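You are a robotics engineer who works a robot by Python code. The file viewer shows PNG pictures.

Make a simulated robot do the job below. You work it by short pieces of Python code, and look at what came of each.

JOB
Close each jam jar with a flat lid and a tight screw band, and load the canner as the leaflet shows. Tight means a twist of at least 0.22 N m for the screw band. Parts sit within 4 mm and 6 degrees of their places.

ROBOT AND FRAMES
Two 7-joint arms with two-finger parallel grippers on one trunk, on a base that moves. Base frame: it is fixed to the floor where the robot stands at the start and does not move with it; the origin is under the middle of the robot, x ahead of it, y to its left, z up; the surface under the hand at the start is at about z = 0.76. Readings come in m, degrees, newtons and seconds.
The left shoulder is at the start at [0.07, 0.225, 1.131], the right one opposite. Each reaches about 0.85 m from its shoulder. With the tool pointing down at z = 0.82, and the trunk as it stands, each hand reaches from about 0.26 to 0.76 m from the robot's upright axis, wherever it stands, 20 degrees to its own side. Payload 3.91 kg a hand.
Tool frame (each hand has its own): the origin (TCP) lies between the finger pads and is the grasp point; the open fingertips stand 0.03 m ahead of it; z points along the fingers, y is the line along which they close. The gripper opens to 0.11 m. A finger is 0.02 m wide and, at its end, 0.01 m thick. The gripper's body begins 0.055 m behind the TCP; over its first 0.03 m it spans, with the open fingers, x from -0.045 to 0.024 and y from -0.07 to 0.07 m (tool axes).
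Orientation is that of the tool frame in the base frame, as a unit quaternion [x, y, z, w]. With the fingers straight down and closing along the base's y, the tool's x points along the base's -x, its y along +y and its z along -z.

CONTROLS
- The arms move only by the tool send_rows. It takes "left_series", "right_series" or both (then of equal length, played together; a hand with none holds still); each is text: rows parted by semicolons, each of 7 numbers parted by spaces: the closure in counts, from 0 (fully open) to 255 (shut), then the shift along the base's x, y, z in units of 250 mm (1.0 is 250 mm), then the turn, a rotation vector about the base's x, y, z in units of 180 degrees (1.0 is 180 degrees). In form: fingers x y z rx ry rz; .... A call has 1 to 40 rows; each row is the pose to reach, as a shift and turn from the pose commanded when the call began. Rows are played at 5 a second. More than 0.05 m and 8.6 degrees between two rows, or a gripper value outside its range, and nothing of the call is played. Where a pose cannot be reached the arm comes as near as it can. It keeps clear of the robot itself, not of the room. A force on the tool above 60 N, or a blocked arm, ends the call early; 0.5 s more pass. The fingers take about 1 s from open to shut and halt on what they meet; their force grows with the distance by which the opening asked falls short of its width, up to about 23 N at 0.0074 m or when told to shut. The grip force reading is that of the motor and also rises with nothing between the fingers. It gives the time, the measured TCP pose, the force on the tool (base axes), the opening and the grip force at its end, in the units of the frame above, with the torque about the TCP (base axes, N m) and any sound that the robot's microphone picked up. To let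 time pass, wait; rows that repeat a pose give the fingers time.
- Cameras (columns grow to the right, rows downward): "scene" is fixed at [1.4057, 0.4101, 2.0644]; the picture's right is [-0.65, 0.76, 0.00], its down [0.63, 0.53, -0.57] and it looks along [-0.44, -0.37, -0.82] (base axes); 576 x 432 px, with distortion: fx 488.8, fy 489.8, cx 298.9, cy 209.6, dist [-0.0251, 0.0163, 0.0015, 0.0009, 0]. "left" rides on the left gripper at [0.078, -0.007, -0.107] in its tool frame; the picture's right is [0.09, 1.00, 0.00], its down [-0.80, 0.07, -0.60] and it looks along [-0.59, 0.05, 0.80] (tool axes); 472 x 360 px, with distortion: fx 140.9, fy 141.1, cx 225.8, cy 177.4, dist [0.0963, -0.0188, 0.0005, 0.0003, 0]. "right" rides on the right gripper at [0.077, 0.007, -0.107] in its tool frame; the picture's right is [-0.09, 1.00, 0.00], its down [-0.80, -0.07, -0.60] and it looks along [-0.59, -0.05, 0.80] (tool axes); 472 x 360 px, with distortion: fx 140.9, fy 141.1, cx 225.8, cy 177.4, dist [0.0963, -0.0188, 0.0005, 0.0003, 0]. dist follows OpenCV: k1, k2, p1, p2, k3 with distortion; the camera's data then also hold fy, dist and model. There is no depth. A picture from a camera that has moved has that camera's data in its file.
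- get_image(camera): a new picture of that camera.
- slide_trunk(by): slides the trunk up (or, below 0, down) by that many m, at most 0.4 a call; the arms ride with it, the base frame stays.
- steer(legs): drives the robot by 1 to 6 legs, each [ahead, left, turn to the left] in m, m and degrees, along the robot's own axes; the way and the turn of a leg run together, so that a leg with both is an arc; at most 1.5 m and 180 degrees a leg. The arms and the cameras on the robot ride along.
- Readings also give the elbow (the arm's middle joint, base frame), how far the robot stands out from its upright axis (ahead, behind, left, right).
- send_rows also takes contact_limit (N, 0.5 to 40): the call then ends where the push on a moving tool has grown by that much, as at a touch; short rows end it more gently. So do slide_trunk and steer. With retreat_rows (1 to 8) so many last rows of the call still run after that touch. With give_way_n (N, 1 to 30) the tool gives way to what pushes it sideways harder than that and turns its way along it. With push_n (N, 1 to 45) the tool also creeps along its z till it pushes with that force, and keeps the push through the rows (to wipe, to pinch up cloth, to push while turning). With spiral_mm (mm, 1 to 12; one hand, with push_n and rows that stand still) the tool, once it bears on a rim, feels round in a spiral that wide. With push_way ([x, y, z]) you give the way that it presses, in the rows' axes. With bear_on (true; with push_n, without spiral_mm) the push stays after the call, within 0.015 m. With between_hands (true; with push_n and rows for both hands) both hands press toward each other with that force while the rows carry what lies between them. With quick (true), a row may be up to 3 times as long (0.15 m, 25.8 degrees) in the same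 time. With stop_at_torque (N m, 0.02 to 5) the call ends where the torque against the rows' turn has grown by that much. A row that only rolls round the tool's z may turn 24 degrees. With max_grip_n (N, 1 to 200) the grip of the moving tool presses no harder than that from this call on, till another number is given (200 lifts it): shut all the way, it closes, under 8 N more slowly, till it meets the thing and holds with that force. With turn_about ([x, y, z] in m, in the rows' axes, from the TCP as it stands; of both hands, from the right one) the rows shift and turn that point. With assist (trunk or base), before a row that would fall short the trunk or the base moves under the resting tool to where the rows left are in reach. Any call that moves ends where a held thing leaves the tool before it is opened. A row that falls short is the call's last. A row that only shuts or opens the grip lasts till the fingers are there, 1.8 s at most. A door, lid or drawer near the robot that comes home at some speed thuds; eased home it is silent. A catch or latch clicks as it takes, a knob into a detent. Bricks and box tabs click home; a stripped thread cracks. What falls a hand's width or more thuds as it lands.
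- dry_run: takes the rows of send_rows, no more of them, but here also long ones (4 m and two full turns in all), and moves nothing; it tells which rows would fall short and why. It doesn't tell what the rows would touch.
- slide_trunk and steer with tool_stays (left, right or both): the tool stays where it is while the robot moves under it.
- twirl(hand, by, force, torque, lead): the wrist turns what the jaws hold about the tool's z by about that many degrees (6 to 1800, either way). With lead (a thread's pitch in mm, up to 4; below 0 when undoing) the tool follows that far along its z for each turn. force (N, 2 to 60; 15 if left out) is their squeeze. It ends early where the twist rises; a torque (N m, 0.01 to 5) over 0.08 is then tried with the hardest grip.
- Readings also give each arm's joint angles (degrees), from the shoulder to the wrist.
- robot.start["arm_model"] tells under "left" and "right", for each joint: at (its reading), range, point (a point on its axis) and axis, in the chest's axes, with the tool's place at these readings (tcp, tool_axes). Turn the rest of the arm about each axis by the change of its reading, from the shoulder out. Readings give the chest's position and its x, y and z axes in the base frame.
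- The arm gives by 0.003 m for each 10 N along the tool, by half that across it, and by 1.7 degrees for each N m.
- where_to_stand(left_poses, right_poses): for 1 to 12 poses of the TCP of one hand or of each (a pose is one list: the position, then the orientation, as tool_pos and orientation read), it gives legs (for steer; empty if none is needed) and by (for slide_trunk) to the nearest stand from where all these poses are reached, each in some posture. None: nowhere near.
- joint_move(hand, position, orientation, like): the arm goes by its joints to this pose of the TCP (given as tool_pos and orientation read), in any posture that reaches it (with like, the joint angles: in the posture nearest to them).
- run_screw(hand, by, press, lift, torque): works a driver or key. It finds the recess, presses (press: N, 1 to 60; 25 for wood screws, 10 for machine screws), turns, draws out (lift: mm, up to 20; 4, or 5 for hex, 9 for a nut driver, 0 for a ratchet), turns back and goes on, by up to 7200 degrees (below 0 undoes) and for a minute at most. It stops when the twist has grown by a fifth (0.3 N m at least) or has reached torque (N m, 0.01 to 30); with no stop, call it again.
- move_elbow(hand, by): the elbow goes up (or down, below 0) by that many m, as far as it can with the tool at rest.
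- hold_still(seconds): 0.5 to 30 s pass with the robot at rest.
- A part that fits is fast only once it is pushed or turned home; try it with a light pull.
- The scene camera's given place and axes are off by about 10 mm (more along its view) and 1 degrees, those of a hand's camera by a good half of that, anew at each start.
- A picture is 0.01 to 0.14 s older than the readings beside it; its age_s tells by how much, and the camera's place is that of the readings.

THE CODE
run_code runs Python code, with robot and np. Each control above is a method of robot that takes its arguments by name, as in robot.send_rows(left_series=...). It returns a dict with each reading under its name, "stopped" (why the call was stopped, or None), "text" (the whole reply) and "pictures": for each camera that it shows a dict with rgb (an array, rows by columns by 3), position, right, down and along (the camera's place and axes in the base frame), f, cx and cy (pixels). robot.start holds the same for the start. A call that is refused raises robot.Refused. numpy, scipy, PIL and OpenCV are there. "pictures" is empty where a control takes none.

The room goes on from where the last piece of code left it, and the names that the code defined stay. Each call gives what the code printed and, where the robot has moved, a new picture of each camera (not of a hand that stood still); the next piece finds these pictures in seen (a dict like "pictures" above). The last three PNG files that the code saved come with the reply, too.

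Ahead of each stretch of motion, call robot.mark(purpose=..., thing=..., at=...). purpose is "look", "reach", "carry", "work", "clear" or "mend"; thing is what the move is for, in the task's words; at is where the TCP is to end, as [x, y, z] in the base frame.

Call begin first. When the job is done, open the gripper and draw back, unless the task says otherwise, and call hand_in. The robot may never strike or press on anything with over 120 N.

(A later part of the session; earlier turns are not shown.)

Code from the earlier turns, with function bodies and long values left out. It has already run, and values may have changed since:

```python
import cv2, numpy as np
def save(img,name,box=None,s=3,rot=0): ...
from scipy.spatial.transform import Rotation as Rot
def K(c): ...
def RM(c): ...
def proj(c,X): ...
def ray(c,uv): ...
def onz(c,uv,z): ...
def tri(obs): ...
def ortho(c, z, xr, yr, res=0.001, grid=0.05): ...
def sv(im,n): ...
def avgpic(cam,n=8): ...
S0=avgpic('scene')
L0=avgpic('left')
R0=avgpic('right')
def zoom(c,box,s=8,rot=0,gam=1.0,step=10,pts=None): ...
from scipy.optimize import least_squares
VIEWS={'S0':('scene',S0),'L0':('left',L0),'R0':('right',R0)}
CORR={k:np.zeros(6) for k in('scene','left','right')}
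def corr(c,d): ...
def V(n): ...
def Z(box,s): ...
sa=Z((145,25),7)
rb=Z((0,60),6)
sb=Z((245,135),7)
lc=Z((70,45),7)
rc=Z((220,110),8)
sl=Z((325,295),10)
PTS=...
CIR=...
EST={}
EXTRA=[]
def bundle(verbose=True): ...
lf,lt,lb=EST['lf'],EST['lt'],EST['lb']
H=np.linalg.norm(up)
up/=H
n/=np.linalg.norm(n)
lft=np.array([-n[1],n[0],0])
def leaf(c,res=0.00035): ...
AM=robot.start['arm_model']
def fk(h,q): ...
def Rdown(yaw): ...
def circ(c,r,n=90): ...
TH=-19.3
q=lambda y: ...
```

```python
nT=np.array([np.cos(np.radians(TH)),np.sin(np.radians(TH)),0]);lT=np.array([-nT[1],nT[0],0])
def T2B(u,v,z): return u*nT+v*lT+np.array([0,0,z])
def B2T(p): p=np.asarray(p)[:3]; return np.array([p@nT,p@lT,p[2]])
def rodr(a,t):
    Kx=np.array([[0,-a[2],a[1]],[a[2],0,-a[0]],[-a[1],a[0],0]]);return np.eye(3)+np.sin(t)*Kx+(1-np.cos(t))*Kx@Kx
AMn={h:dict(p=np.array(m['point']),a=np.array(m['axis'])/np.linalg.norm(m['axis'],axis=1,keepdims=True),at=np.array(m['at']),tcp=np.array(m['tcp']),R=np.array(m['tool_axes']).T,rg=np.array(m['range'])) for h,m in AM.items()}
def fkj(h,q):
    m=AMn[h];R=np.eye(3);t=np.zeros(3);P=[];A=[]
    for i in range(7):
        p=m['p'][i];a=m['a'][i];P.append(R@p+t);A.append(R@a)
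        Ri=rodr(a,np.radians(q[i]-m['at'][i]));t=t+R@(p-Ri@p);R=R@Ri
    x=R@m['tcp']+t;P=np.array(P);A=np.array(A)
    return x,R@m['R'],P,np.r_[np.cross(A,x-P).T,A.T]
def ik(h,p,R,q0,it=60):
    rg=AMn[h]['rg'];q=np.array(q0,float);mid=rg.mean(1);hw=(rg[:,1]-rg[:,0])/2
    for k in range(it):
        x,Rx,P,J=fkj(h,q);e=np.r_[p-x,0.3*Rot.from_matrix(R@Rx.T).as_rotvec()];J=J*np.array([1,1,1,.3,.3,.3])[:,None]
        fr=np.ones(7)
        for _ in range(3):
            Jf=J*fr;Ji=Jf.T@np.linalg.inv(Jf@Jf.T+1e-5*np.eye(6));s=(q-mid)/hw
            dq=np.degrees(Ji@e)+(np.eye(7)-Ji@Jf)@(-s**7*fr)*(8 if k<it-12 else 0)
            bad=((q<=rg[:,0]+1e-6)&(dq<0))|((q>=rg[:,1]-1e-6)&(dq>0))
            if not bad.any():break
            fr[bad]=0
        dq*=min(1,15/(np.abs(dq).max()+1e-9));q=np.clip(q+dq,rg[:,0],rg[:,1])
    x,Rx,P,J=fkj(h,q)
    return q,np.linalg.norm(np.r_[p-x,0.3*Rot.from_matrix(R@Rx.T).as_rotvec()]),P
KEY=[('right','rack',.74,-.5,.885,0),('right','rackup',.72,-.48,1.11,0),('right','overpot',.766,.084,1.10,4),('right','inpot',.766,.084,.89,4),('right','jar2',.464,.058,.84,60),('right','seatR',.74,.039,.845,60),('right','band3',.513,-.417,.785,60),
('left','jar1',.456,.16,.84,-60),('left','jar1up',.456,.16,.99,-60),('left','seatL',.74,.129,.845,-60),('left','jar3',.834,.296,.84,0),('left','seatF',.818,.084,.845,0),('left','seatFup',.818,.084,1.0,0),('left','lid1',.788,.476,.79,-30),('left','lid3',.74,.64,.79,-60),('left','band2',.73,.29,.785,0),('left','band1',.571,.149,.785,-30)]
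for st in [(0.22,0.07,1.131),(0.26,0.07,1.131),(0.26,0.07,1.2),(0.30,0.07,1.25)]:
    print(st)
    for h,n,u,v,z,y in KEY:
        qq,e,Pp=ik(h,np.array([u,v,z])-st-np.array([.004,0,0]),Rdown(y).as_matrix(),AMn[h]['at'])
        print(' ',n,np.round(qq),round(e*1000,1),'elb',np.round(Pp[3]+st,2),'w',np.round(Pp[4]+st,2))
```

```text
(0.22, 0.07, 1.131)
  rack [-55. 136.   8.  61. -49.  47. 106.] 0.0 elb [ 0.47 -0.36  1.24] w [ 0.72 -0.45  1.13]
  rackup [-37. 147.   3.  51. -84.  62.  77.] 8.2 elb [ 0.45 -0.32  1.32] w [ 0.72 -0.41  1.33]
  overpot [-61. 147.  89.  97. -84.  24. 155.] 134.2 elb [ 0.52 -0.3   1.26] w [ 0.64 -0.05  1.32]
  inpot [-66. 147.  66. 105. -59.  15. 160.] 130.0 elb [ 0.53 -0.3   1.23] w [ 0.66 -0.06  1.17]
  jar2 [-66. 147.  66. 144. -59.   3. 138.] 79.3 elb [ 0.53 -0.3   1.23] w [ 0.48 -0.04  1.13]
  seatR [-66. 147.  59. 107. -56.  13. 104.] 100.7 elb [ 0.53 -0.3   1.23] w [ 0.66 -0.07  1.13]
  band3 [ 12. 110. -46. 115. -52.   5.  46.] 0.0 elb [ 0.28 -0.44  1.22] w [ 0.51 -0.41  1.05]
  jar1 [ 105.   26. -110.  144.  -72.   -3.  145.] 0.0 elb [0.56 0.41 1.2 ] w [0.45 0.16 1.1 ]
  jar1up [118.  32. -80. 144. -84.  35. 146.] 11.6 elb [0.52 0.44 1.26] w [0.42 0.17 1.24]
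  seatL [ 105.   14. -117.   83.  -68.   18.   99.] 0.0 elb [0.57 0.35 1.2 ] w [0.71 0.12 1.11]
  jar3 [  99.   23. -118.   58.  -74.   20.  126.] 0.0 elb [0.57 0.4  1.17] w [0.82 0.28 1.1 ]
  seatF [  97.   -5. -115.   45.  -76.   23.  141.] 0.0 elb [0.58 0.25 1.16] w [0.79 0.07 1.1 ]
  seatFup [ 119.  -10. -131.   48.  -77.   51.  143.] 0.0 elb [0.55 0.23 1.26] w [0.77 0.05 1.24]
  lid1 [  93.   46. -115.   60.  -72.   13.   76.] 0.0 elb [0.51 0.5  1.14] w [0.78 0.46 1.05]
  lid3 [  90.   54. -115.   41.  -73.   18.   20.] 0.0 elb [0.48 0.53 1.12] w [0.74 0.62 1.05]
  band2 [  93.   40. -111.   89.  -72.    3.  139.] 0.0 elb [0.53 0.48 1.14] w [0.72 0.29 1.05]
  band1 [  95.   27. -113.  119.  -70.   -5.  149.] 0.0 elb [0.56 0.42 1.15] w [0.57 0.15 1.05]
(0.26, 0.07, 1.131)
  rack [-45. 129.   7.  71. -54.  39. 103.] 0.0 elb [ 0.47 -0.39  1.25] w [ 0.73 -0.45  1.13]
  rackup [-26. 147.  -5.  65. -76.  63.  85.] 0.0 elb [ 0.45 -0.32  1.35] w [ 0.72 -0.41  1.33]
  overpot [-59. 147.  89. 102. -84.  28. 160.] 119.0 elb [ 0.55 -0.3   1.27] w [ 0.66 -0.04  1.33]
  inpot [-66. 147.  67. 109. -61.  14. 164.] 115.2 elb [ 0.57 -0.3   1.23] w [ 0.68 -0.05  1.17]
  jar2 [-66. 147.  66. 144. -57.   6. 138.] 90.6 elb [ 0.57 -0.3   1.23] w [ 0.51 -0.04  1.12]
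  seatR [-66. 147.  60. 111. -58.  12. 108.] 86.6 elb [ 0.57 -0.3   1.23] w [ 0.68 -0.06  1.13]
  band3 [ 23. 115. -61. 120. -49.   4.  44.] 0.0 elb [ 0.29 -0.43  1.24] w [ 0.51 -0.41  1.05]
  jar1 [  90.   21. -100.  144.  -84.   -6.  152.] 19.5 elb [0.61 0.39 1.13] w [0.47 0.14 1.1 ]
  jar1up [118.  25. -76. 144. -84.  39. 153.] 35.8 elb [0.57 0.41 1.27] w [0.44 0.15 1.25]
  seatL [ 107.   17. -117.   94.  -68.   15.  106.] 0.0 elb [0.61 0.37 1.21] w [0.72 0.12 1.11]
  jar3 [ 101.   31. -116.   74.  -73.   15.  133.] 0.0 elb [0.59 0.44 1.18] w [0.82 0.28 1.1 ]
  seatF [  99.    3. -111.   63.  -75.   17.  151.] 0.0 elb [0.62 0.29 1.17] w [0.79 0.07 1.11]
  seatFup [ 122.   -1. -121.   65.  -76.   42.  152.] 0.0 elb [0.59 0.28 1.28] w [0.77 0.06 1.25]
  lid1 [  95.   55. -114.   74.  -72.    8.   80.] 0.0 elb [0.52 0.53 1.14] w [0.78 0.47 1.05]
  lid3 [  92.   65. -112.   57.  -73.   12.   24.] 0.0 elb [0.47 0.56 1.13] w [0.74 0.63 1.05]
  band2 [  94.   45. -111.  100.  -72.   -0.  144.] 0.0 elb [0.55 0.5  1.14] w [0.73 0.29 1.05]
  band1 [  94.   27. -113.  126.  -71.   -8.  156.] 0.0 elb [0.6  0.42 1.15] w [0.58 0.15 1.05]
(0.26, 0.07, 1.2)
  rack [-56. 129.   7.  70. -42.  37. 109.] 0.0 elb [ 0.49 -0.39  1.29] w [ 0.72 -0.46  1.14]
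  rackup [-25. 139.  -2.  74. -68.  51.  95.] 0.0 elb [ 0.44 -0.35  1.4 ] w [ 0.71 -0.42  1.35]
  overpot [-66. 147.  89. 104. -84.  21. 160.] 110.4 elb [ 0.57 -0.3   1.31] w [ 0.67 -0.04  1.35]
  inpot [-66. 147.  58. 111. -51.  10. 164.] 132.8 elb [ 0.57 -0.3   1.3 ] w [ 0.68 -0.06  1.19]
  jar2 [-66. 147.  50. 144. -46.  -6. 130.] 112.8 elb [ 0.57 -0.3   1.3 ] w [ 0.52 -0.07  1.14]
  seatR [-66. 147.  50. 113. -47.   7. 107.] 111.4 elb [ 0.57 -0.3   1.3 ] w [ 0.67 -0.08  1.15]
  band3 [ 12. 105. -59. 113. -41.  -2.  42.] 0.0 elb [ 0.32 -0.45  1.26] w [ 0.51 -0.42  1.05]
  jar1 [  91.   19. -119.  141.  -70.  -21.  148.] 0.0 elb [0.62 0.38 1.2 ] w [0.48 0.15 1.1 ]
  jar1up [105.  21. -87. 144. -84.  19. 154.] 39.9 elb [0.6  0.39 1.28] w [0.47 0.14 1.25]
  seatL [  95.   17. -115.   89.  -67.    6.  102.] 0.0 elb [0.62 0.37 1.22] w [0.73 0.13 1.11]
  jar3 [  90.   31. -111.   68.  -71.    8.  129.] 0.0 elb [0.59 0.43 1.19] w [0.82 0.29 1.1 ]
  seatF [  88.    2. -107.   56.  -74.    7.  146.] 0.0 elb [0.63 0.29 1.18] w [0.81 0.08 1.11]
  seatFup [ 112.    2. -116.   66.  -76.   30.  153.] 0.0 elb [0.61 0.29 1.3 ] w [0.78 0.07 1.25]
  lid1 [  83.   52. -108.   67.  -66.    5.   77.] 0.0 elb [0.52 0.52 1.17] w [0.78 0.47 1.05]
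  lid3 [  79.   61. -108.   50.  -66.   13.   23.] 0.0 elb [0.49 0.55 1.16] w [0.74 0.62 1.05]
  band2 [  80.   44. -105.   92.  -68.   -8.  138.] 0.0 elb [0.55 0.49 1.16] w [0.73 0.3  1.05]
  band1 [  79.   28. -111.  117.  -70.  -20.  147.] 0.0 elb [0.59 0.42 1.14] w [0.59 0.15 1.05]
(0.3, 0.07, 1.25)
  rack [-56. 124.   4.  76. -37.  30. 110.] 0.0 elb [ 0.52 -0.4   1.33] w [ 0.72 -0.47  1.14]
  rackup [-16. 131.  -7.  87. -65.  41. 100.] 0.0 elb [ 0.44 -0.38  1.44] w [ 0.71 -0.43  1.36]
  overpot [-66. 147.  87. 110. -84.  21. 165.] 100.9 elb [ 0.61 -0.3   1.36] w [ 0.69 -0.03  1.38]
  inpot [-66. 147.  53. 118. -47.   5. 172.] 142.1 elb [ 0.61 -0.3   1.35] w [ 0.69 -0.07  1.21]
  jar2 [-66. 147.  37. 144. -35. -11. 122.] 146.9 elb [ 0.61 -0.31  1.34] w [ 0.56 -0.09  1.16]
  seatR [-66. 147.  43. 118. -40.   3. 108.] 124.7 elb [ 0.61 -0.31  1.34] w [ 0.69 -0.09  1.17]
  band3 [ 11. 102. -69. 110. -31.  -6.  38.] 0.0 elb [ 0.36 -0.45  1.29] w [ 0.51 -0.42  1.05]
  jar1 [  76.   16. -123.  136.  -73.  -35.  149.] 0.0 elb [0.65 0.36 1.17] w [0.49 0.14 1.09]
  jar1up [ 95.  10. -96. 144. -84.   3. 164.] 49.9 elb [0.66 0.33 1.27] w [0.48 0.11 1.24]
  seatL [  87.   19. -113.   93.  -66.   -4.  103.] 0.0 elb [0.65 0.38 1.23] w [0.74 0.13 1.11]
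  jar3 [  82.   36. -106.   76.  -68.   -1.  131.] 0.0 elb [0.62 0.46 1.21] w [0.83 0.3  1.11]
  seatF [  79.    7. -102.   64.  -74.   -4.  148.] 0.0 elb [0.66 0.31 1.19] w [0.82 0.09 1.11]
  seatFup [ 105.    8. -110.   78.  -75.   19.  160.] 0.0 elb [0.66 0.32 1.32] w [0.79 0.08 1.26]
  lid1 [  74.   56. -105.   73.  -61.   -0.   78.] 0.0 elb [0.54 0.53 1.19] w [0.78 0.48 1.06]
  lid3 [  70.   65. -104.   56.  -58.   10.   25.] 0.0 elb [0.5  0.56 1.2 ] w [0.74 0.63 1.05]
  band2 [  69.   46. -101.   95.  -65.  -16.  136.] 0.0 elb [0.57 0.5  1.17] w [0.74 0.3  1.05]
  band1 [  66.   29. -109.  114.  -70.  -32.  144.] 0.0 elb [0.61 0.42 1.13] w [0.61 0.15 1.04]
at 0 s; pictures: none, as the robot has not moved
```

```python
Q0=[105,30,-115,80,-70,15,110]
KEY2=KEY+[('right','jar2up',.47,.058,.99,60),('right','band1',.571,.149,.785,60),('right','seatF',.818,.084,.87,0)]
for st in [(0.20,0.07,1.2),(0.22,0.07,1.2),(0.22,0.09,1.25)]:
    print(st)
    for h,n,u,v,z,y in KEY2:
        qq,e,Pp=ik(h,np.array([u,v,z])-st-np.array([.004,0,0]),Rdown(y).as_matrix(),Q0)
        print(' ',h[0],n,np.round(qq),round(e*1000,1),'elb',np.round(Pp[3]+st,2),'w',np.round(Pp[4]+st,2))
```

```text
(0.2, 0.07, 1.2)
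  r rack [  92.   47. -120.   31.  -76.   25.   77.] 0.0 elb [ 0.48 -0.36  1.2 ] w [ 0.74 -0.47  1.14]
  r rackup [ 134.   49. -147.   56.  -84.   33.   86.] 33.7 elb [ 0.42 -0.37  1.33] w [ 0.7  -0.43  1.34]
  r overpot [ 125.   -9. -127.   55.  -76.   53.  145.] 0.0 elb [ 0.51 -0.09  1.36] w [0.71 0.11 1.34]
  r inpot [  94.   -3. -111.   53.  -75.   16.  144.] 0.0 elb [ 0.56 -0.12  1.22] w [0.74 0.1  1.15]
  r jar2 [  94.    9. -114.  123.  -68.   -9.  141.] 0.0 elb [ 0.57 -0.18  1.21] w [0.47 0.06 1.1 ]
  r seatR [  93.    7. -114.   68.  -69.   11.   93.] 0.0 elb [ 0.57 -0.17  1.21] w [0.72 0.05 1.11]
  r band3 [  71.   93. -103.  103.  -59.   -6.   38.] 0.0 elb [ 0.27 -0.45  1.2 ] w [ 0.51 -0.42  1.05]
  l jar1 [  93.   26. -117.  134.  -69.  -15.  134.] 0.0 elb [0.54 0.41 1.21] w [0.47 0.16 1.1 ]
  l jar1up [106.  32. -90. 144. -84.  16. 143.] 2.0 elb [0.52 0.44 1.28] w [0.44 0.17 1.25]
  l seatL [  93.   11. -114.   71.  -68.   10.   91.] 0.0 elb [0.56 0.34 1.21] w [0.72 0.12 1.11]
  l jar3 [  87.   16. -112.   40.  -73.   16.  117.] 0.0 elb [0.56 0.36 1.18] w [0.82 0.28 1.1 ]
  l seatF [  86.  -15. -128.   23.  -70.   32.  136.] 0.0 elb [0.55 0.2  1.17] w [0.79 0.06 1.1 ]
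  l seatFup [ 108.  -12. -130.   38.  -76.   45.  139.] 0.0 elb [0.55 0.22 1.28] w [0.77 0.05 1.24]
  l lid1 [  81.   37. -109.   42.  -68.   13.   69.] 0.0 elb [0.51 0.46 1.15] w [0.78 0.46 1.05]
  l lid3 [  78.   38. -127.   19.  -61.   37.   24.] 0.0 elb [0.5  0.47 1.14] w [0.74 0.6  1.04]
  l band2 [  80.   36. -104.   76.  -69.   -3.  131.] 0.0 elb [0.52 0.46 1.15] w [0.73 0.29 1.05]
  l band1 [  81.   27. -110.  107.  -69.  -15.  138.] 0.0 elb [0.54 0.42 1.15] w [0.59 0.15 1.05]
  r jar2up [ 122.   15. -102.  133.  -66.   20.  149.] 0.0 elb [ 0.52 -0.21  1.35] w [0.44 0.05 1.25]
  r band1 [  82.   -4. -111.   85.  -69.   -6.  119.] 0.0 elb [ 0.56 -0.12  1.15] w [0.57 0.15 1.05]
  r seatF [  90.  -20. -137.   24.  -66.   42.  143.] 0.0 elb [ 0.54 -0.04  1.19] w [0.77 0.11 1.12]
(0.22, 0.07, 1.2)
  r rack [  94.   54. -116.   43.  -76.   18.   80.] 0.0 elb [ 0.48 -0.39  1.21] w [ 0.74 -0.48  1.15]
  r rackup [ 137.   53. -147.   61.  -84.   30.   87.] 39.2 elb [ 0.43 -0.39  1.33] w [ 0.71 -0.43  1.34]
  r overpot [ 127.   -5. -123.   63.  -76.   48.  150.] 0.0 elb [ 0.53 -0.11  1.37] w [0.71 0.11 1.34]
  r inpot [  95.   -0. -110.   61.  -75.   14.  148.] 0.0 elb [ 0.59 -0.13  1.22] w [0.75 0.09 1.15]
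  r jar2 [  93.    8. -114.  126.  -68.  -11.  145.] 0.0 elb [ 0.59 -0.18  1.21] w [0.47 0.06 1.1 ]
  r seatR [  93.    9. -114.   75.  -68.    9.   96.] 0.0 elb [ 0.59 -0.18  1.21] w [0.72 0.04 1.11]
  r band3 [  70.   97. -103.  106.  -58.   -6.   38.] 0.0 elb [ 0.27 -0.45  1.2 ] w [ 0.51 -0.43  1.05]
  l jar1 [  92.   24. -117.  136.  -70.  -17.  138.] 0.0 elb [0.57 0.4  1.2 ] w [0.47 0.15 1.1 ]
  l jar1up [106.  29. -89. 144. -84.  17. 146.] 15.3 elb [0.55 0.42 1.28] w [0.45 0.16 1.25]
  l seatL [  94.   14. -114.   78.  -68.    8.   95.] 0.0 elb [0.58 0.35 1.21] w [0.73 0.12 1.11]
  l jar3 [  88.   22. -111.   51.  -72.   12.  121.] 0.0 elb [0.57 0.39 1.19] w [0.82 0.28 1.1 ]
  l seatF [  86.   -7. -110.   35.  -75.   13.  135.] 0.0 elb [0.58 0.24 1.17] w [0.8  0.07 1.11]
  l seatFup [ 109.   -6. -122.   49.  -77.   37.  144.] 0.0 elb [0.57 0.25 1.29] w [0.78 0.06 1.25]
  l lid1 [  81.   43. -108.   52.  -67.    9.   72.] 0.0 elb [0.52 0.48 1.16] w [0.78 0.46 1.05]
  l lid3 [  78.   48. -111.   30.  -67.   21.   19.] 0.0 elb [0.5  0.5  1.15] w [0.74 0.61 1.05]
  l band2 [  80.   39. -104.   82.  -69.   -5.  133.] 0.0 elb [0.53 0.47 1.15] w [0.73 0.29 1.05]
  l band1 [  80.   28. -110.  110.  -70.  -16.  141.] 0.0 elb [0.56 0.42 1.15] w [0.59 0.15 1.05]
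  r jar2up [ 121.   14. -100.  136.  -66.   20.  153.] 0.0 elb [ 0.54 -0.21  1.35] w [0.44 0.04 1.25]
  r band1 [  82.   -4. -111.   89.  -69.   -7.  122.] 0.0 elb [ 0.58 -0.12  1.15] w [0.58 0.15 1.05]
  r seatF [  89.  -13. -114.   32.  -76.   20.  137.] 0.0 elb [ 0.57 -0.07  1.19] w [0.8  0.1  1.13]
(0.22, 0.09, 1.25)
  r rack [  84.   48. -116.   27.  -71.   25.   74.] 0.0 elb [ 0.5  -0.34  1.22] w [ 0.74 -0.47  1.14]
  r rackup [ 131.   53. -147.   55.  -84.   31.   82.] 12.5 elb [ 0.44 -0.37  1.36] w [ 0.72 -0.44  1.36]
  r overpot [ 120.    1. -118.   69.  -75.   38.  151.] 0.0 elb [ 0.55 -0.12  1.39] w [0.72 0.1  1.35]
  r inpot [  87.    3. -107.   60.  -74.    6.  144.] 0.0 elb [ 0.59 -0.13  1.23] w [0.76 0.09 1.15]
  r jar2 [  82.   13. -116.  122.  -69.  -21.  136.] 0.0 elb [ 0.58 -0.19  1.2 ] w [0.49 0.07 1.1 ]
  r seatR [  85.   12. -111.   71.  -67.    3.   91.] 0.0 elb [ 0.58 -0.18  1.22] w [0.73 0.04 1.11]
  r band3 [  61.   91. -103.   97.  -48.   -4.   35.] 0.0 elb [ 0.3  -0.43  1.24] w [ 0.51 -0.42  1.05]
  l jar1 [  81.   21. -117.  127.  -70.  -25.  133.] 0.0 elb [0.57 0.41 1.2 ] w [0.48 0.15 1.1 ]
  l jar1up [ 113.   21. -107.  144.  -68.    7.  151.] 0.0 elb [0.55 0.41 1.36] w [0.44 0.16 1.25]
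  l seatL [  85.    9. -112.   69.  -67.    3.   92.] 0.0 elb [0.58 0.35 1.22] w [0.73 0.13 1.11]
  l jar3 [  81.   17. -107.   43.  -70.    8.  118.] 0.0 elb [0.57 0.39 1.2 ] w [0.83 0.29 1.1 ]
  l seatF [  80.  -18. -128.   21.  -67.   28.  138.] 0.0 elb [0.56 0.21 1.19] w [0.79 0.06 1.1 ]
  l seatFup [ 101.   -9. -119.   43.  -77.   30.  143.] 0.0 elb [0.58 0.25 1.3 ] w [0.78 0.06 1.25]
  l lid1 [  74.   38. -105.   46.  -63.    8.   72.] 0.0 elb [0.52 0.48 1.18] w [0.78 0.47 1.05]
  l lid3 [  71.   43. -110.   27.  -61.   21.   21.] 0.0 elb [0.5  0.51 1.17] w [0.74 0.61 1.05]
  l band2 [  71.   34. -100.   74.  -67.  -10.  130.] 0.0 elb [0.53 0.47 1.16] w [0.73 0.3  1.05]
  l band1 [  69.   24. -106.  101.  -69.  -23.  135.] 0.0 elb [0.55 0.42 1.15] w [0.6  0.16 1.04]
  r jar2up [ 113.   15. -106.  137.  -67.    8.  151.] 0.0 elb [ 0.56 -0.19  1.36] w [0.46 0.05 1.25]
  r band1 [  72.    0. -110.   85.  -68.  -16.  114.] 0.0 elb [ 0.57 -0.12  1.15] w [0.59 0.15 1.05]
  r seatF [  82.  -11. -110.   27.  -74.   13.  132.] 0.0 elb [ 0.57 -0.06  1.2 ] w [0.8  0.1  1.13]
at 0 s; pictures: none, as the robot has not moved
```

```python
LAST=dict(robot.start)
def upd(r,show=True):
    LAST.update({k:v for k,v in r.items() if k!='pictures'})
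    if show: print(r['text'])
    return r
def snap(name,cam,n=6):
    VIEWS[name]=(cam,avgpic(cam,n)); return V(name)
robot.mark(purpose='reach',thing='canner rack',at=[0.535,-0.72,0.885])
upd(robot.slide_trunk(by=0.12),False)
snap('L1','left');snap('R1','right')
upd(robot.steer(legs=[[0.235,0.028,-19.5]]))
snap('L2','left');snap('R2','right');snap('S2','scene')
```

```text
time: 4.3
left_tool_pos: [0.7422, -0.0848, 1.2521]
left_orientation: [0.167, 0.986, 0.0, 0.0]
left_wrist_force: [0.0, -0.2, 0.0]
left_ft_torque: [0.01, 0.02, 0.0]
left_width: 0.1101
left_gripper_force: 0.1
left_joint angles: [144.7, 11.6, -125.4, 80.2, -83.7, 55.2, 144.0]
left_elbow: [0.5638, 0.1609, 1.4832]
right_tool_pos: [0.4941, -0.3729, 1.2285]
right_orientation: [0.168, 0.986, 0.0, 0.001]
right_wrist_force: [0.5, -0.1, -0.1]
right_ft_torque: [0.03, 0.02, 0.0]
right_width: 0.1102
right_gripper_force: 0.0
right_joint angles: [-3.8, 138.0, 34.9, 121.8, -79.2, 53.3, 144.7]
right_elbow: [0.1986, -0.4409, 1.4812]
trunk travel left (down, up): [-0.746, 0.194]
robot x, y, heading: [0.238, -0.012, -19.4]
stands out: [0.552, 0.265, 0.346, 0.497]
chest position: [0.2401, -0.0121, 1.2511]
chest axes: [[0.9446, -0.3282, -0.0019], [0.3282, 0.9446, 0.0008], [0.0015, -0.0014, 1.0]]
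at 4 s; pictures: scene, right, left
```

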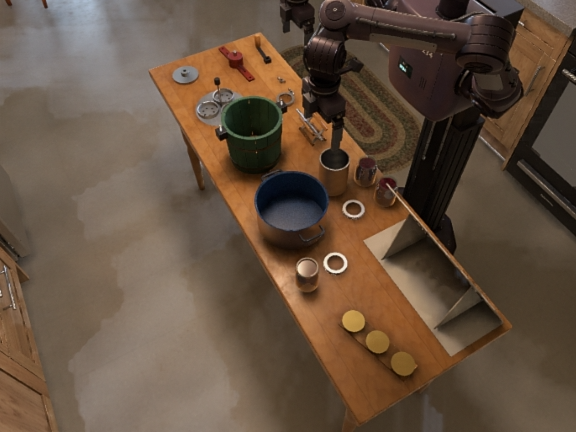

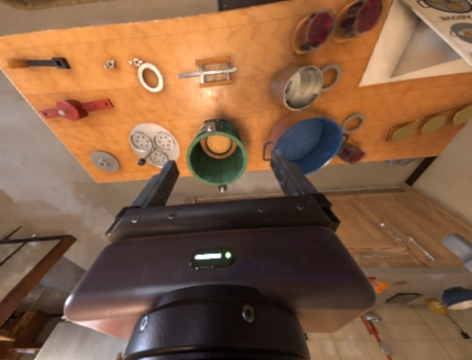

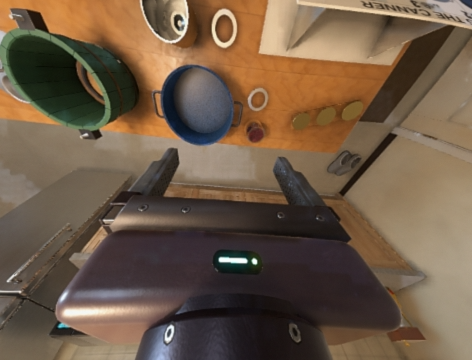

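```python
def allpts(): return [circ(EST[n][:3],EST[n][3],40) for n in CIR if n in EST]+[EST[n][None] for n in PTS if n in EST]
sv(zoom(V('L2'),(130,0,380,160),6,gam=0.8,pts=allpts()),'a.png')
sv(zoom(V('R2'),(40,40,260,200),6,gam=0.9,pts=allpts()),'b.png')
sv(zoom(V('R2'),(252,0,472,180),6,gam=0.9,pts=allpts()),'c.png')
```

```text
at 4 s; pictures: a.png, b.png, c.png
```

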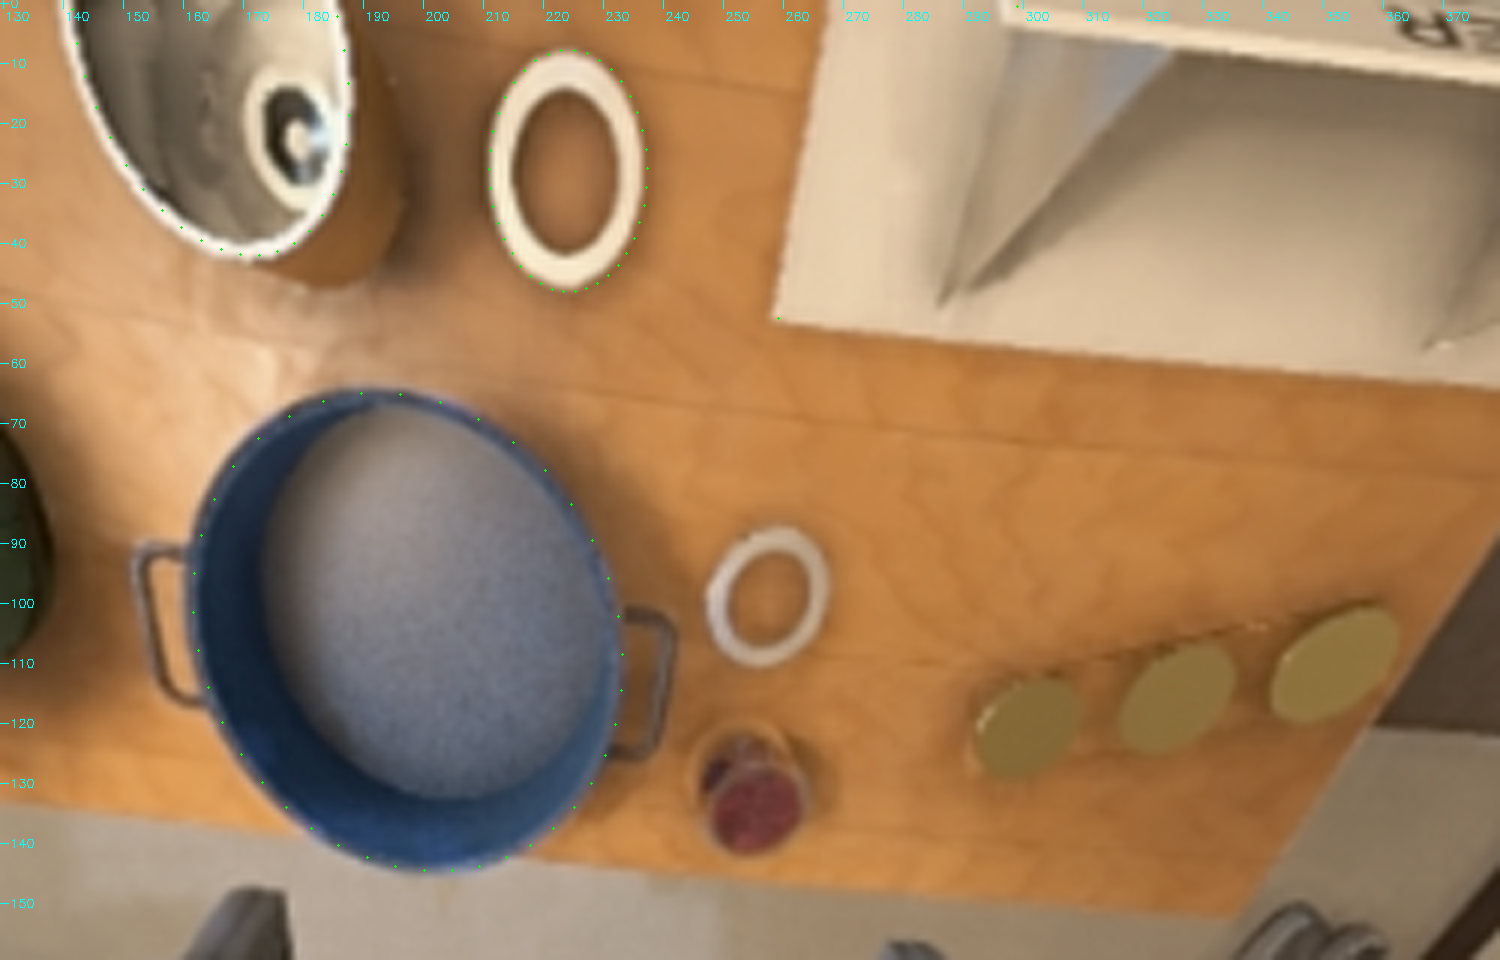

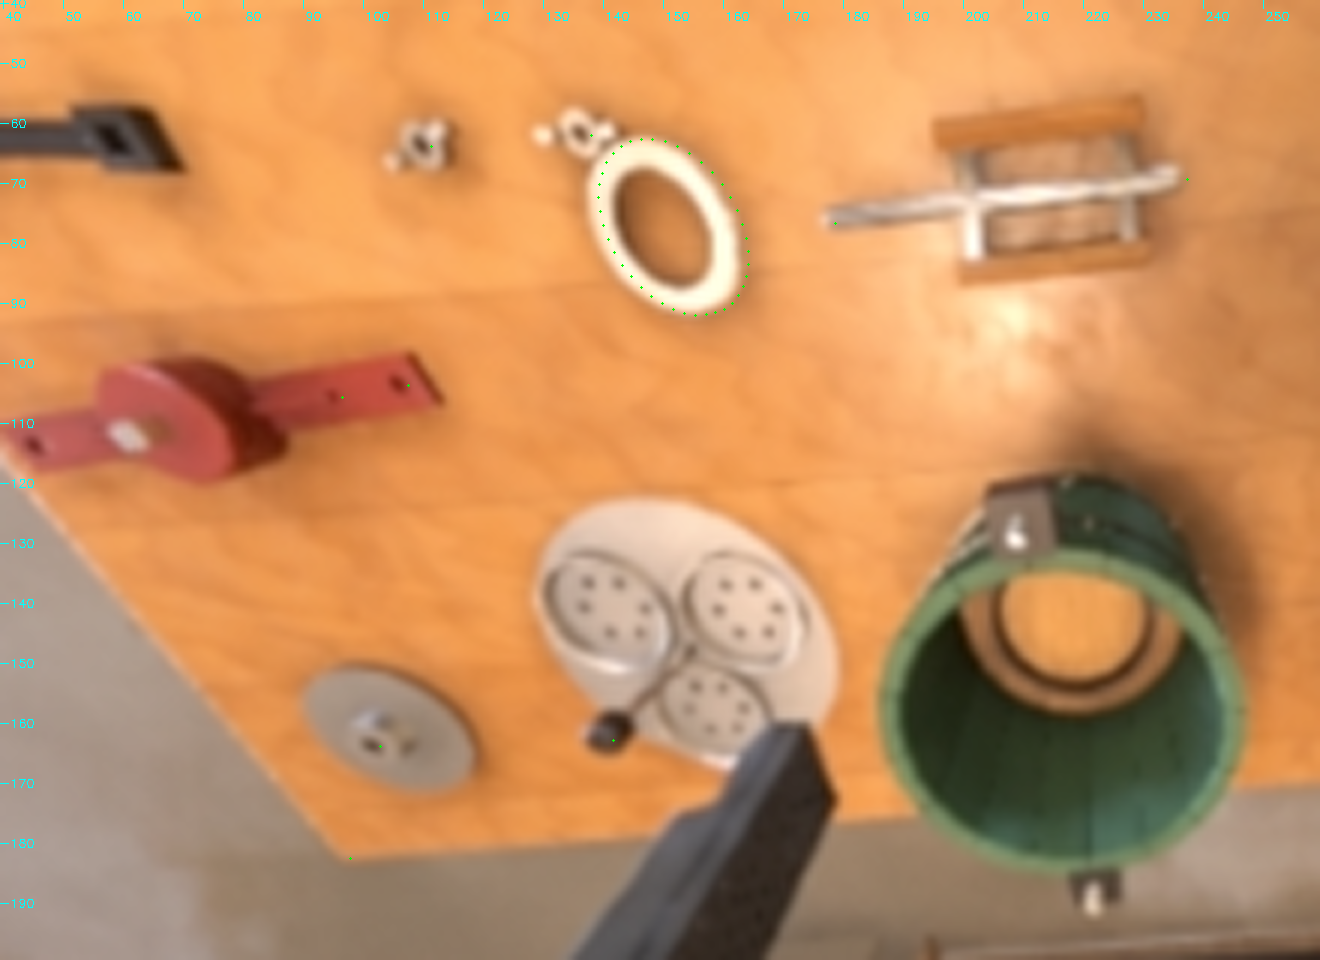

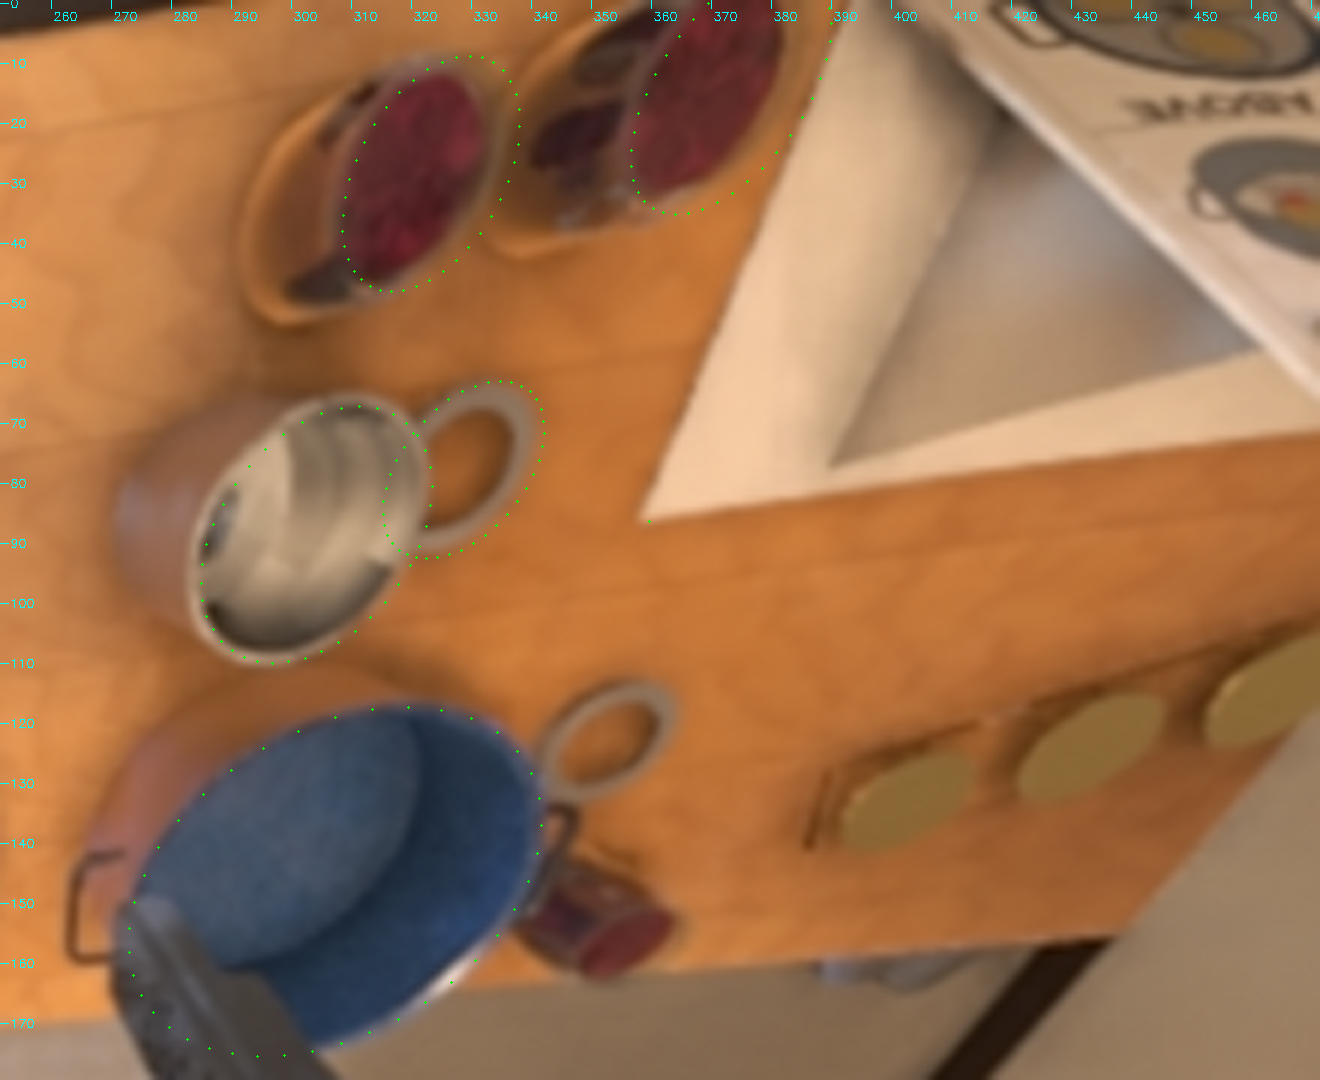

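```python
from scipy.ndimage import map_coordinates
import scipy.sparse as sp
VC={}
def V(n): return corr(VIEWS[n][1],CORR[VIEWS[n][0]]+VC.get(n,0))
def samp(img,uv): return np.stack([map_coordinates(img[...,k],[uv[...,1],uv[...,0]],order=1,mode='nearest') for k in range(3)],-1)
def edges(v,cr,arc=(0,360),sh=2.5,w=1.2,n=40,sign=0,ch=None):
    c=V(v);img=c['rgb'].astype(float);a=np.radians(np.linspace(arc[0],arc[1],n,endpoint=False))
    f=lambda a,r:proj(c,np.c_[cr[0]+r*np.cos(a),cr[1]+r*np.sin(a),np.full(len(a),cr[2])])
    p=f(a,cr[3]);t=f(a+.01,cr[3])-p;t/=np.linalg.norm(t,axis=1,keepdims=True)+1e-12;nn=np.c_[t[:,1],-t[:,0]]
    nn*=np.sign(np.sum(nn*(f(a,cr[3]*1.02)-p),1))[:,None]
    ok=(p[:,0]>4)&(p[:,1]>4)&(p[:,0]<img.shape[1]-5)&(p[:,1]<img.shape[0]-5);p=p[ok];nn=nn[ok]
    def g(q,nn):
        d=samp(img,q+.6*nn)-samp(img,q-.6*nn)
        return np.linalg.norm(d,axis=-1) if ch is None else np.maximum(d@np.array(ch,float),0)
    S=np.array([(i,j) for i in np.arange(-sh,sh+.01,.5) for j in np.arange(-sh,sh+.01,.5)])
    sc=np.sqrt(g(p[None]+S[:,None],nn[None])).sum(1);p=p+S[sc.argmax()]
    o=np.arange(-w-.5,w+.51,.1);G=g(p[:,None]+o[None,:,None]*nn[:,None],nn[:,None]);k=G.argmax(1);mx=G.max(1)
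    W=np.maximum(G-.7*mx[:,None],0);oo=(W*o).sum(1)/(W.sum(1)+1e-9)
    ok=(np.abs(o[k])<=w+.2)&(mx>max(4,.4*np.median(mx)))
    return (p+oo[:,None]*nn)[ok]
def addc(n,v,cr=None,**k):
    if cr is not None and n not in EST: EST[n]=np.array(cr,float)
    if n not in CIR: CIR[n]=(EST[n],[])
    uv=edges(v,EST[n],**k)
    CIR[n][1][:]=[o for o in CIR[n][1] if o[0]!=v]
    if len(uv)>=4: CIR[n][1].append((v,uv))
def bundle(verbose=True):
    pn=list(PTS);cn=[n for n in CIR if CIR[n][1]]
    used=sorted({v for n in pn for v,_ in PTS[n]}|{v for n in cn for v,_ in CIR[n][1]});vn=[v for v in used if VIEWS[v][0]!='scene']
    X={('C',k):CORR[k].copy() for k in CORR}
    for v in vn: X['V',v]=VC.get(v,np.zeros(6)).copy()
    for n in pn: X['E',n]=EST[n].copy() if n in EST else tri([(V(v),uv[0]) for v,uv in PTS[n]])[0]
    for n in cn: X['E',n]=np.array(EST[n] if n in EST else CIR[n][0],float)
    idx={};i=0
    for k in X: idx[k]=np.arange(i,i+len(X[k]));i+=len(X[k])
    N=i;x=np.concatenate(list(X.values()))
    obs=[(n,v,uv,None) for n in pn for v,uv in PTS[n]]
    for n in cn:
        for v,uv in CIR[n][1]:
            c=VIEWS[v][1];obs.append((n,v,uv,np.c_[cv2.undistortPointsIter(np.asarray(uv,float).reshape(-1,1,2),K(c),np.asarray(c['dist'],float),None,None,(3,100,1e-9)).reshape(-1,2),np.ones(len(uv))]))
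    def er(c,E,uv,nr):
        if nr is None: return proj(c,E)[0]-uv[0]
        d=nr@RM(c);t=(E[2]-c['position'][2])/d[:,2];Xx=c['position']+d*t[:,None]
        q=Xx[:,:2]-E[:2];q=q/np.linalg.norm(q,axis=1,keepdims=True);Y=np.c_[E[:2]+q*E[3],Xx[:,2]]
        p0=proj(c,Y);tt=proj(c,Y+1e-4*np.c_[-q[:,1],q[:,0],0*t])-p0;tt/=np.linalg.norm(tt,axis=1,keepdims=True)+1e-12
        return (uv-p0)[:,0]*tt[:,1]-(uv-p0)[:,1]*tt[:,0]
    pri=np.zeros(N);pri[idx['C','scene']]=1/np.array([.006,.006,.01,.01,.01,.01])
    for h in('left','right'): pri[idx['C',h]]=1/np.array([.0035,.0035,.005,.006,.006,.006])
    for v in vn: pri[idx['V',v]]=1/np.array([.0005]*3+[.0015]*3)
    for it in range(8):
        Hh=np.diag(pri**2+1);b=-pri**2*x;D={}
        cs={}
        for v in used:
            d=x[idx['C',VIEWS[v][0]]]+(x[idx['V',v]] if v in vn else 0)
            cs[v]=[corr(VIEWS[v][1],d)]+[corr(VIEWS[v][1],d+1e-6*np.eye(6)[j]) for j in range(6)]
        for n,v,uv,nr in obs:
            E=x[idx['E',n]];e=er(cs[v][0],E,uv,nr);D[n,v]=e
            Jc=np.array([(er(cs[v][j+1],E,uv,nr)-e)/1e-6 for j in range(6)]).T
            Je=np.array([(er(cs[v][0],E+1e-6*np.eye(len(E))[j],uv,nr)-e)/1e-6 for j in range(len(E))]).T
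            ii=[idx['E',n],idx['C',VIEWS[v][0]]];J=[Je,Jc]
            if v in vn: ii.append(idx['V',v]);J.append(Jc)
            ii=np.concatenate(ii);J=np.hstack(J);w=min(1,10/len(e))/.3**2/(1+(e/(2. if it<2 else .6))**2)
            Hh[np.ix_(ii,ii)]+=J.T@(J*w[:,None]);b[ii]-=J.T@(w*e)
        for terms,val,s in LIN:
            if all(('E',n) in idx for n,_,_ in terms):
                J=np.zeros(N)
                for n,j,cf in terms: J[idx['E',n][j]]+=cf/s
                Hh+=np.outer(J,J);b-=J*(J@x-val/s)
        x=x+np.linalg.solve(Hh,b)
    sd=np.sqrt(np.diag(np.linalg.inv(Hh)))
    for (t,n),ii in idx.items():
        {'C':CORR,'V':VC,'E':EST}[t][n]=x[ii]
        if t=='C': print(n,np.round(x[ii][:3]*1000,1),np.round(np.degrees(x[ii][3:]),2),'sd',np.round(sd[ii][:3]*1000,1),np.round(np.degrees(sd[ii][3:]),2))
        if t=='E' and (verbose is True or n in verbose): print(n,np.round(x[ii],4),'sd',np.round(sd[ii]*1000,1),{v:round(float(np.sqrt(np.mean(e**2))),2) for (m,v),e in D.items() if m==n})
LIN=[]
def tie(a,b,js,s=0.0002):
    for j in js: LIN.append(([(a,j,1),(b,j,-1)],0,s))
r2b=Z((40,40),6);r2c=Z((252,0),6);l2a=Z((130,0),6)
for n,p in dict(wn1=(422,145),wn2=(580,132),rh1=(398,384),rh2=(333,397),hub=(372,745),knob0=(604,738),tc=(342,859),d1=(825,217),d2=(1178,178)).items(): PTS[n].append(('R2',r2b(p)))
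PTS['lb']+=[('R2',r2c((638,521))),('L2',l2a((772,321)))];PTS['lt'].append(('L2',l2a((1003,12))))
bundle([])
for v in('S0','L0','L1','L2'): addc('band1',v,ch=(0,0,-1),sh=1.5); addc('band1i',v,np.r_[EST['band1'][:3],.0255],ch=(0,0,1),sh=1.5)
for v in('R0','R1','R2'): addc('band3',v,arc=(-130,160),ch=(0,0,-1),sh=1.5); addc('band3i',v,np.r_[EST['band3'][:3],.0255],ch=(0,0,1),sh=1.5)
for v in('S0','L2','R2'):
    addc('band2',v,[.785,.032,.762,.037],ch=(0,0,-1)); addc('band2i',v,[.785,.032,.762,.0255],ch=(0,0,1))
for b in '123': tie('band'+b,'band'+b+'i',(0,1,2))
for b in '23': tie('band1','band'+b,(2,3),.0003)
CIR['lid1']=([.9,.187,.775,.032],[('S0',sl((171,255),(402,262),(283,148),(290,374))),('L2',l2a((973,740),(1035,677),(1081,715),(1018,779))),('R2',r2c((840,832),(930,752),(975,780),(880,855)))])
CIR['lid2']=([.905,.273,.775,.032],[('S0',sl((408,462),(644,470),(520,351),(530,585))),('L2',l2a((1119,715),(1190,644),(1235,680),(1160,754))),('R2',r2c((1017,780),(1120,692),(1164,715),(1055,802)))])
CIR['lid3']=([.91,.358,.775,.032],[('S0',sl((660,678),(902,695),(770,566),(790,810))),('L2',l2a((1270,685),(1355,606),(1399,640),(1310,724)))])
bundle([])
for n in('lid1','lid2','lid3'):
    for v in('S0','L2','R2'): addc(n,v,ch=(-.6,1,-.3),sh=1)
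for b in '23': tie('lid1','lid'+b,(2,3),.0003)
addc('potb','L2',[.75,-.174,.757,.106],arc=(-170,60),ch=(-1,-1,-1),sh=1.5,w=2);addc('potb','R2',arc=(0,140),ch=(-1,-1,-1),sh=1.5,w=2)
addc('poto','L2',[.75,-.174,.862,.113],arc=(30,330),ch=(1,0,-1),sh=1.5);addc('poto','R2',arc=(100,250),ch=(1,0,-1),sh=1.5);addc('poto','S0',ch=(1,0,-1),sh=1.5);addc('poto','L0',arc=(160,310),ch=(1,0,-1),sh=1)
tie('pot','poto',(0,1),.001)
for v,arc in(('R0',(20,210)),('R1',(20,210)),('R2',(60,230)),('S0',(-100,30))): addc('rack0',v,[.535,-.718,.757,.1],arc=arc,ch=(1,0,-1),sh=2)
bundle()
```

```text
scene [-1.5  1.8  4.5] [ 0.08  0.22 -0.75] sd [4.6 4.4 6.7] [0.18 0.16 0.21]
left [-0.3 -0.1 -0.1] [0.05 0.38 0.11] sd [2.5 2.5 3.1] [0.21 0.21 0.17]
right [ 2.1 -4.2 -8.3] [ 0.14 -0.02  0.82] sd [2.1 2.3 3.2] [0.18 0.21 0.16]
scene [-0.4  1.3  6.5] [ 0.08  0.14 -0.55] sd [4.3 4.  6.2] [0.13 0.14 0.18]
left [-1.1 -0.6 -0.9] [-0.31  0.5   0.02] sd [2.4 2.4 3. ] [0.17 0.16 0.15]
right [ 4.6 -3.4 -7.4] [ 0.15 -0.28  0.93] sd [1.9 2.3 2.9] [0.16 0.15 0.14]
scene [0.3 0.9 6.5] [ 0.06  0.1  -0.51] sd [4.2 3.9 5.8] [0.12 0.13 0.16]
left [-1.1 -0.6 -0.9] [-0.36  0.45  0.06] sd [2.4 2.4 3. ] [0.14 0.15 0.15]
right [ 4.3 -3.3 -7. ] [ 0.11 -0.27  0.91] sd [1.9 2.2 2.9] [0.14 0.14 0.14]
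wn1 [ 0.2667 -0.6487  0.758 ] sd [2.2 2.7 4.3] {'S0': 0.06, 'R0': 0.12, 'R2': 0.19}
wn2 [ 0.2944 -0.5716  0.7603] sd [2.1 2.4 4.3] {'S0': 0.27, 'R0': 0.15, 'R2': 0.06}
rh1 [ 0.3352 -0.7573  0.7545] sd [2.3 3.  4.3] {'S0': 0.12, 'R0': 0.03, 'R2': 0.06}
rh2 [ 0.326  -0.7939  0.7583] sd [2.4 3.2 4.3] {'S0': 0.49, 'R0': 0.14, 'R2': 0.09}
hub [ 0.495  -0.9665  0.7749] sd [2.8 3.6 4.2] {'S0': 0.03, 'R0': 0.05, 'R2': 0.1}
knob0 [ 0.5299 -0.7215  0.8859] sd [2.4 2.7 3.8] {'S0': 0.44, 'R0': 0.22, 'R2': 0.14}
tc [ 0.5659 -1.1171  0.7444] sd [3.1 4.2 4.4] {'S0': 0.24, 'R0': 0.1, 'R2': 0.03}
d1 [ 0.3718 -0.4755  0.7807] sd [2.  2.2 4.2] {'S0': 0.39, 'R0': 0.34, 'R2': 0.18}
d2 [ 0.433  -0.3032  0.7841] sd [2.1 2.  3.9] {'S0': 0.07, 'R0': 0.15, 'R2': 0.12}
lt [0.6208 0.0582 1.015 ] sd [2.5 2.5 3.2] {'S0': 0.16, 'L0': 0.26, 'R0': 0.12, 'L2': 0.17}
lb [0.6589 0.0452 0.7509] sd [2.6 2.7 3.8] {'S0': 0.29, 'L0': 0.2, 'R0': 0.39, 'R2': 0.28, 'L2': 0.13}
lf [0.4785 0.11   0.7529] sd [2.5 2.8 4.1] {'L0': 0.07, 'R0': 0.08}
canister [ 0.5474 -0.1668  0.8837  0.0463] sd [2.1 2.1 3.4 0.3] {'S0': 0.08, 'L0': 0.2, 'R0': 0.26}
band1 [ 0.5864 -0.0475  0.7622  0.0358] sd [2.4 2.4 3.6 0.2] {'S0': 0.17, 'L0': 0.18, 'L1': 0.21, 'L2': 0.15}
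band3 [ 0.3404 -0.5616  0.7622  0.0359] sd [2.  2.1 3.7 0.2] {'S0': 0.44, 'R0': 0.11, 'R1': 0.18, 'R2': 0.24}
jar1 [0.4805 0.001  0.8382 0.0311] sd [2.3 2.4 3.6 0.3] {'S0': 0.22, 'L0': 0.27}
jar2 [ 0.455  -0.0975  0.837   0.0308] sd [2.1 2.2 3.7 0.3] {'S0': 0.36, 'L0': 0.57}
pot [ 0.7473 -0.1734  0.8636  0.1102] sd [2.5 2.4 3.5 0.5] {'S0': 0.33, 'L0': 0.37}
band1i [ 0.5864 -0.0474  0.7622  0.0255] sd [2.4 2.4 3.6 0.2] {'S0': 0.12, 'L0': 0.09, 'L1': 0.11, 'L2': 0.16}
band3i [ 0.3404 -0.5617  0.7622  0.025 ] sd [2.  2.1 3.7 0.2] {'R0': 0.14, 'R1': 0.11, 'R2': 0.16}
band2 [0.7817 0.0308 0.7622 0.0359] sd [2.8 2.8 3.6 0.2] {'S0': 0.17, 'L2': 0.19, 'R2': 0.38}
band2i [0.7816 0.0309 0.7622 0.0254] sd [2.8 2.8 3.6 0.2] {'S0': 0.11, 'L2': 0.09, 'R2': 0.2}
potb [ 0.7482 -0.1718  0.7494  0.1065] sd [2.7 2.5 4.2 0.8] {'L2': 0.49, 'R2': 0.47}
poto [ 0.7482 -0.1733  0.866   0.1126] sd [2.5 2.3 3.4 0.4] {'L2': 0.19, 'R2': 0.18, 'S0': 0.2, 'L0': 0.18}
rack0 [ 0.5299 -0.7217  0.7489  0.0997] sd [2.4 2.5 3.9 0.4] {'R0': 0.14, 'R1': 0.1, 'R2': 0.14, 'S0': 0.19}
at 4 s; pictures: none, as the robot has not moved
```

```python
def chest():
    return np.array(LAST['chest position']),np.array(LAST['chest axes'])
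def ikw(h,p,yaw,q0=Q0):
    c,A=chest();return ik(h,A@(np.array(p)-c),A@Rdown(yaw).as_matrix(),q0)
tgt=[0.528,-0.715,1.05];yw=TH+30
qq,e,_=ikw('right',tgt,yw);print(qq,e)
robot.mark(purpose='reach',thing='canner rack',at=[0.53,-0.722,0.885])
r=upd(robot.joint_move(hand='right',position=tgt,orientation=q(yw),like=[float(a) for a in qq]))
snap('R3','right')
sv(zoom(V('R3'),(80,0,400,220),4,gam=0.9,pts=allpts()),'a.png')
```

```text
[ 118.59673168   55.41124506 -134.89391709   51.32799047  -84.           25.13532011   51.07755836] 5.344163424181579e-16
time: 10.5
left_tool_pos: [0.7433, -0.0849, 1.2511]
left_orientation: [0.167, 0.986, 0.0, -0.001]
left_wrist_force: [0.4, 0.8, 0.6]
left_ft_torque: [-0.04, 0.03, -0.02]
left_width: 0.1101
left_gripper_force: 0.0
left_joint angles: [144.8, 11.9, -125.4, 80.4, -83.8, 55.1, 144.0]
left_elbow: [0.5632, 0.1633, 1.483]
right_tool_pos: [0.5285, -0.7157, 1.0494]
right_orientation: [-0.092, 0.996, 0.002, -0.001]
right_wrist_force: [-1.1, -0.2, -0.1]
right_ft_torque: [-0.02, 0.01, 0.0]
right_width: 0.1102
right_gripper_force: 0.1
right_joint angles: [120.9, 57.0, -135.2, 54.4, -84.5, 23.9, 52.3]
right_elbow: [0.2986, -0.529, 1.3289]
trunk travel left (down, up): [-0.746, 0.194]
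robot x, y, heading: [0.2382, -0.0121, -19.4]
stands out: [0.555, 0.265, 0.346, 0.636]
chest position: [0.242, -0.0165, 1.2507]
chest axes: [[0.9446, -0.3283, -0.0041], [0.3283, 0.9446, 0.0019], [0.0033, -0.0032, 1.0]]
at 10 s; pictures: scene, right, a.png
```

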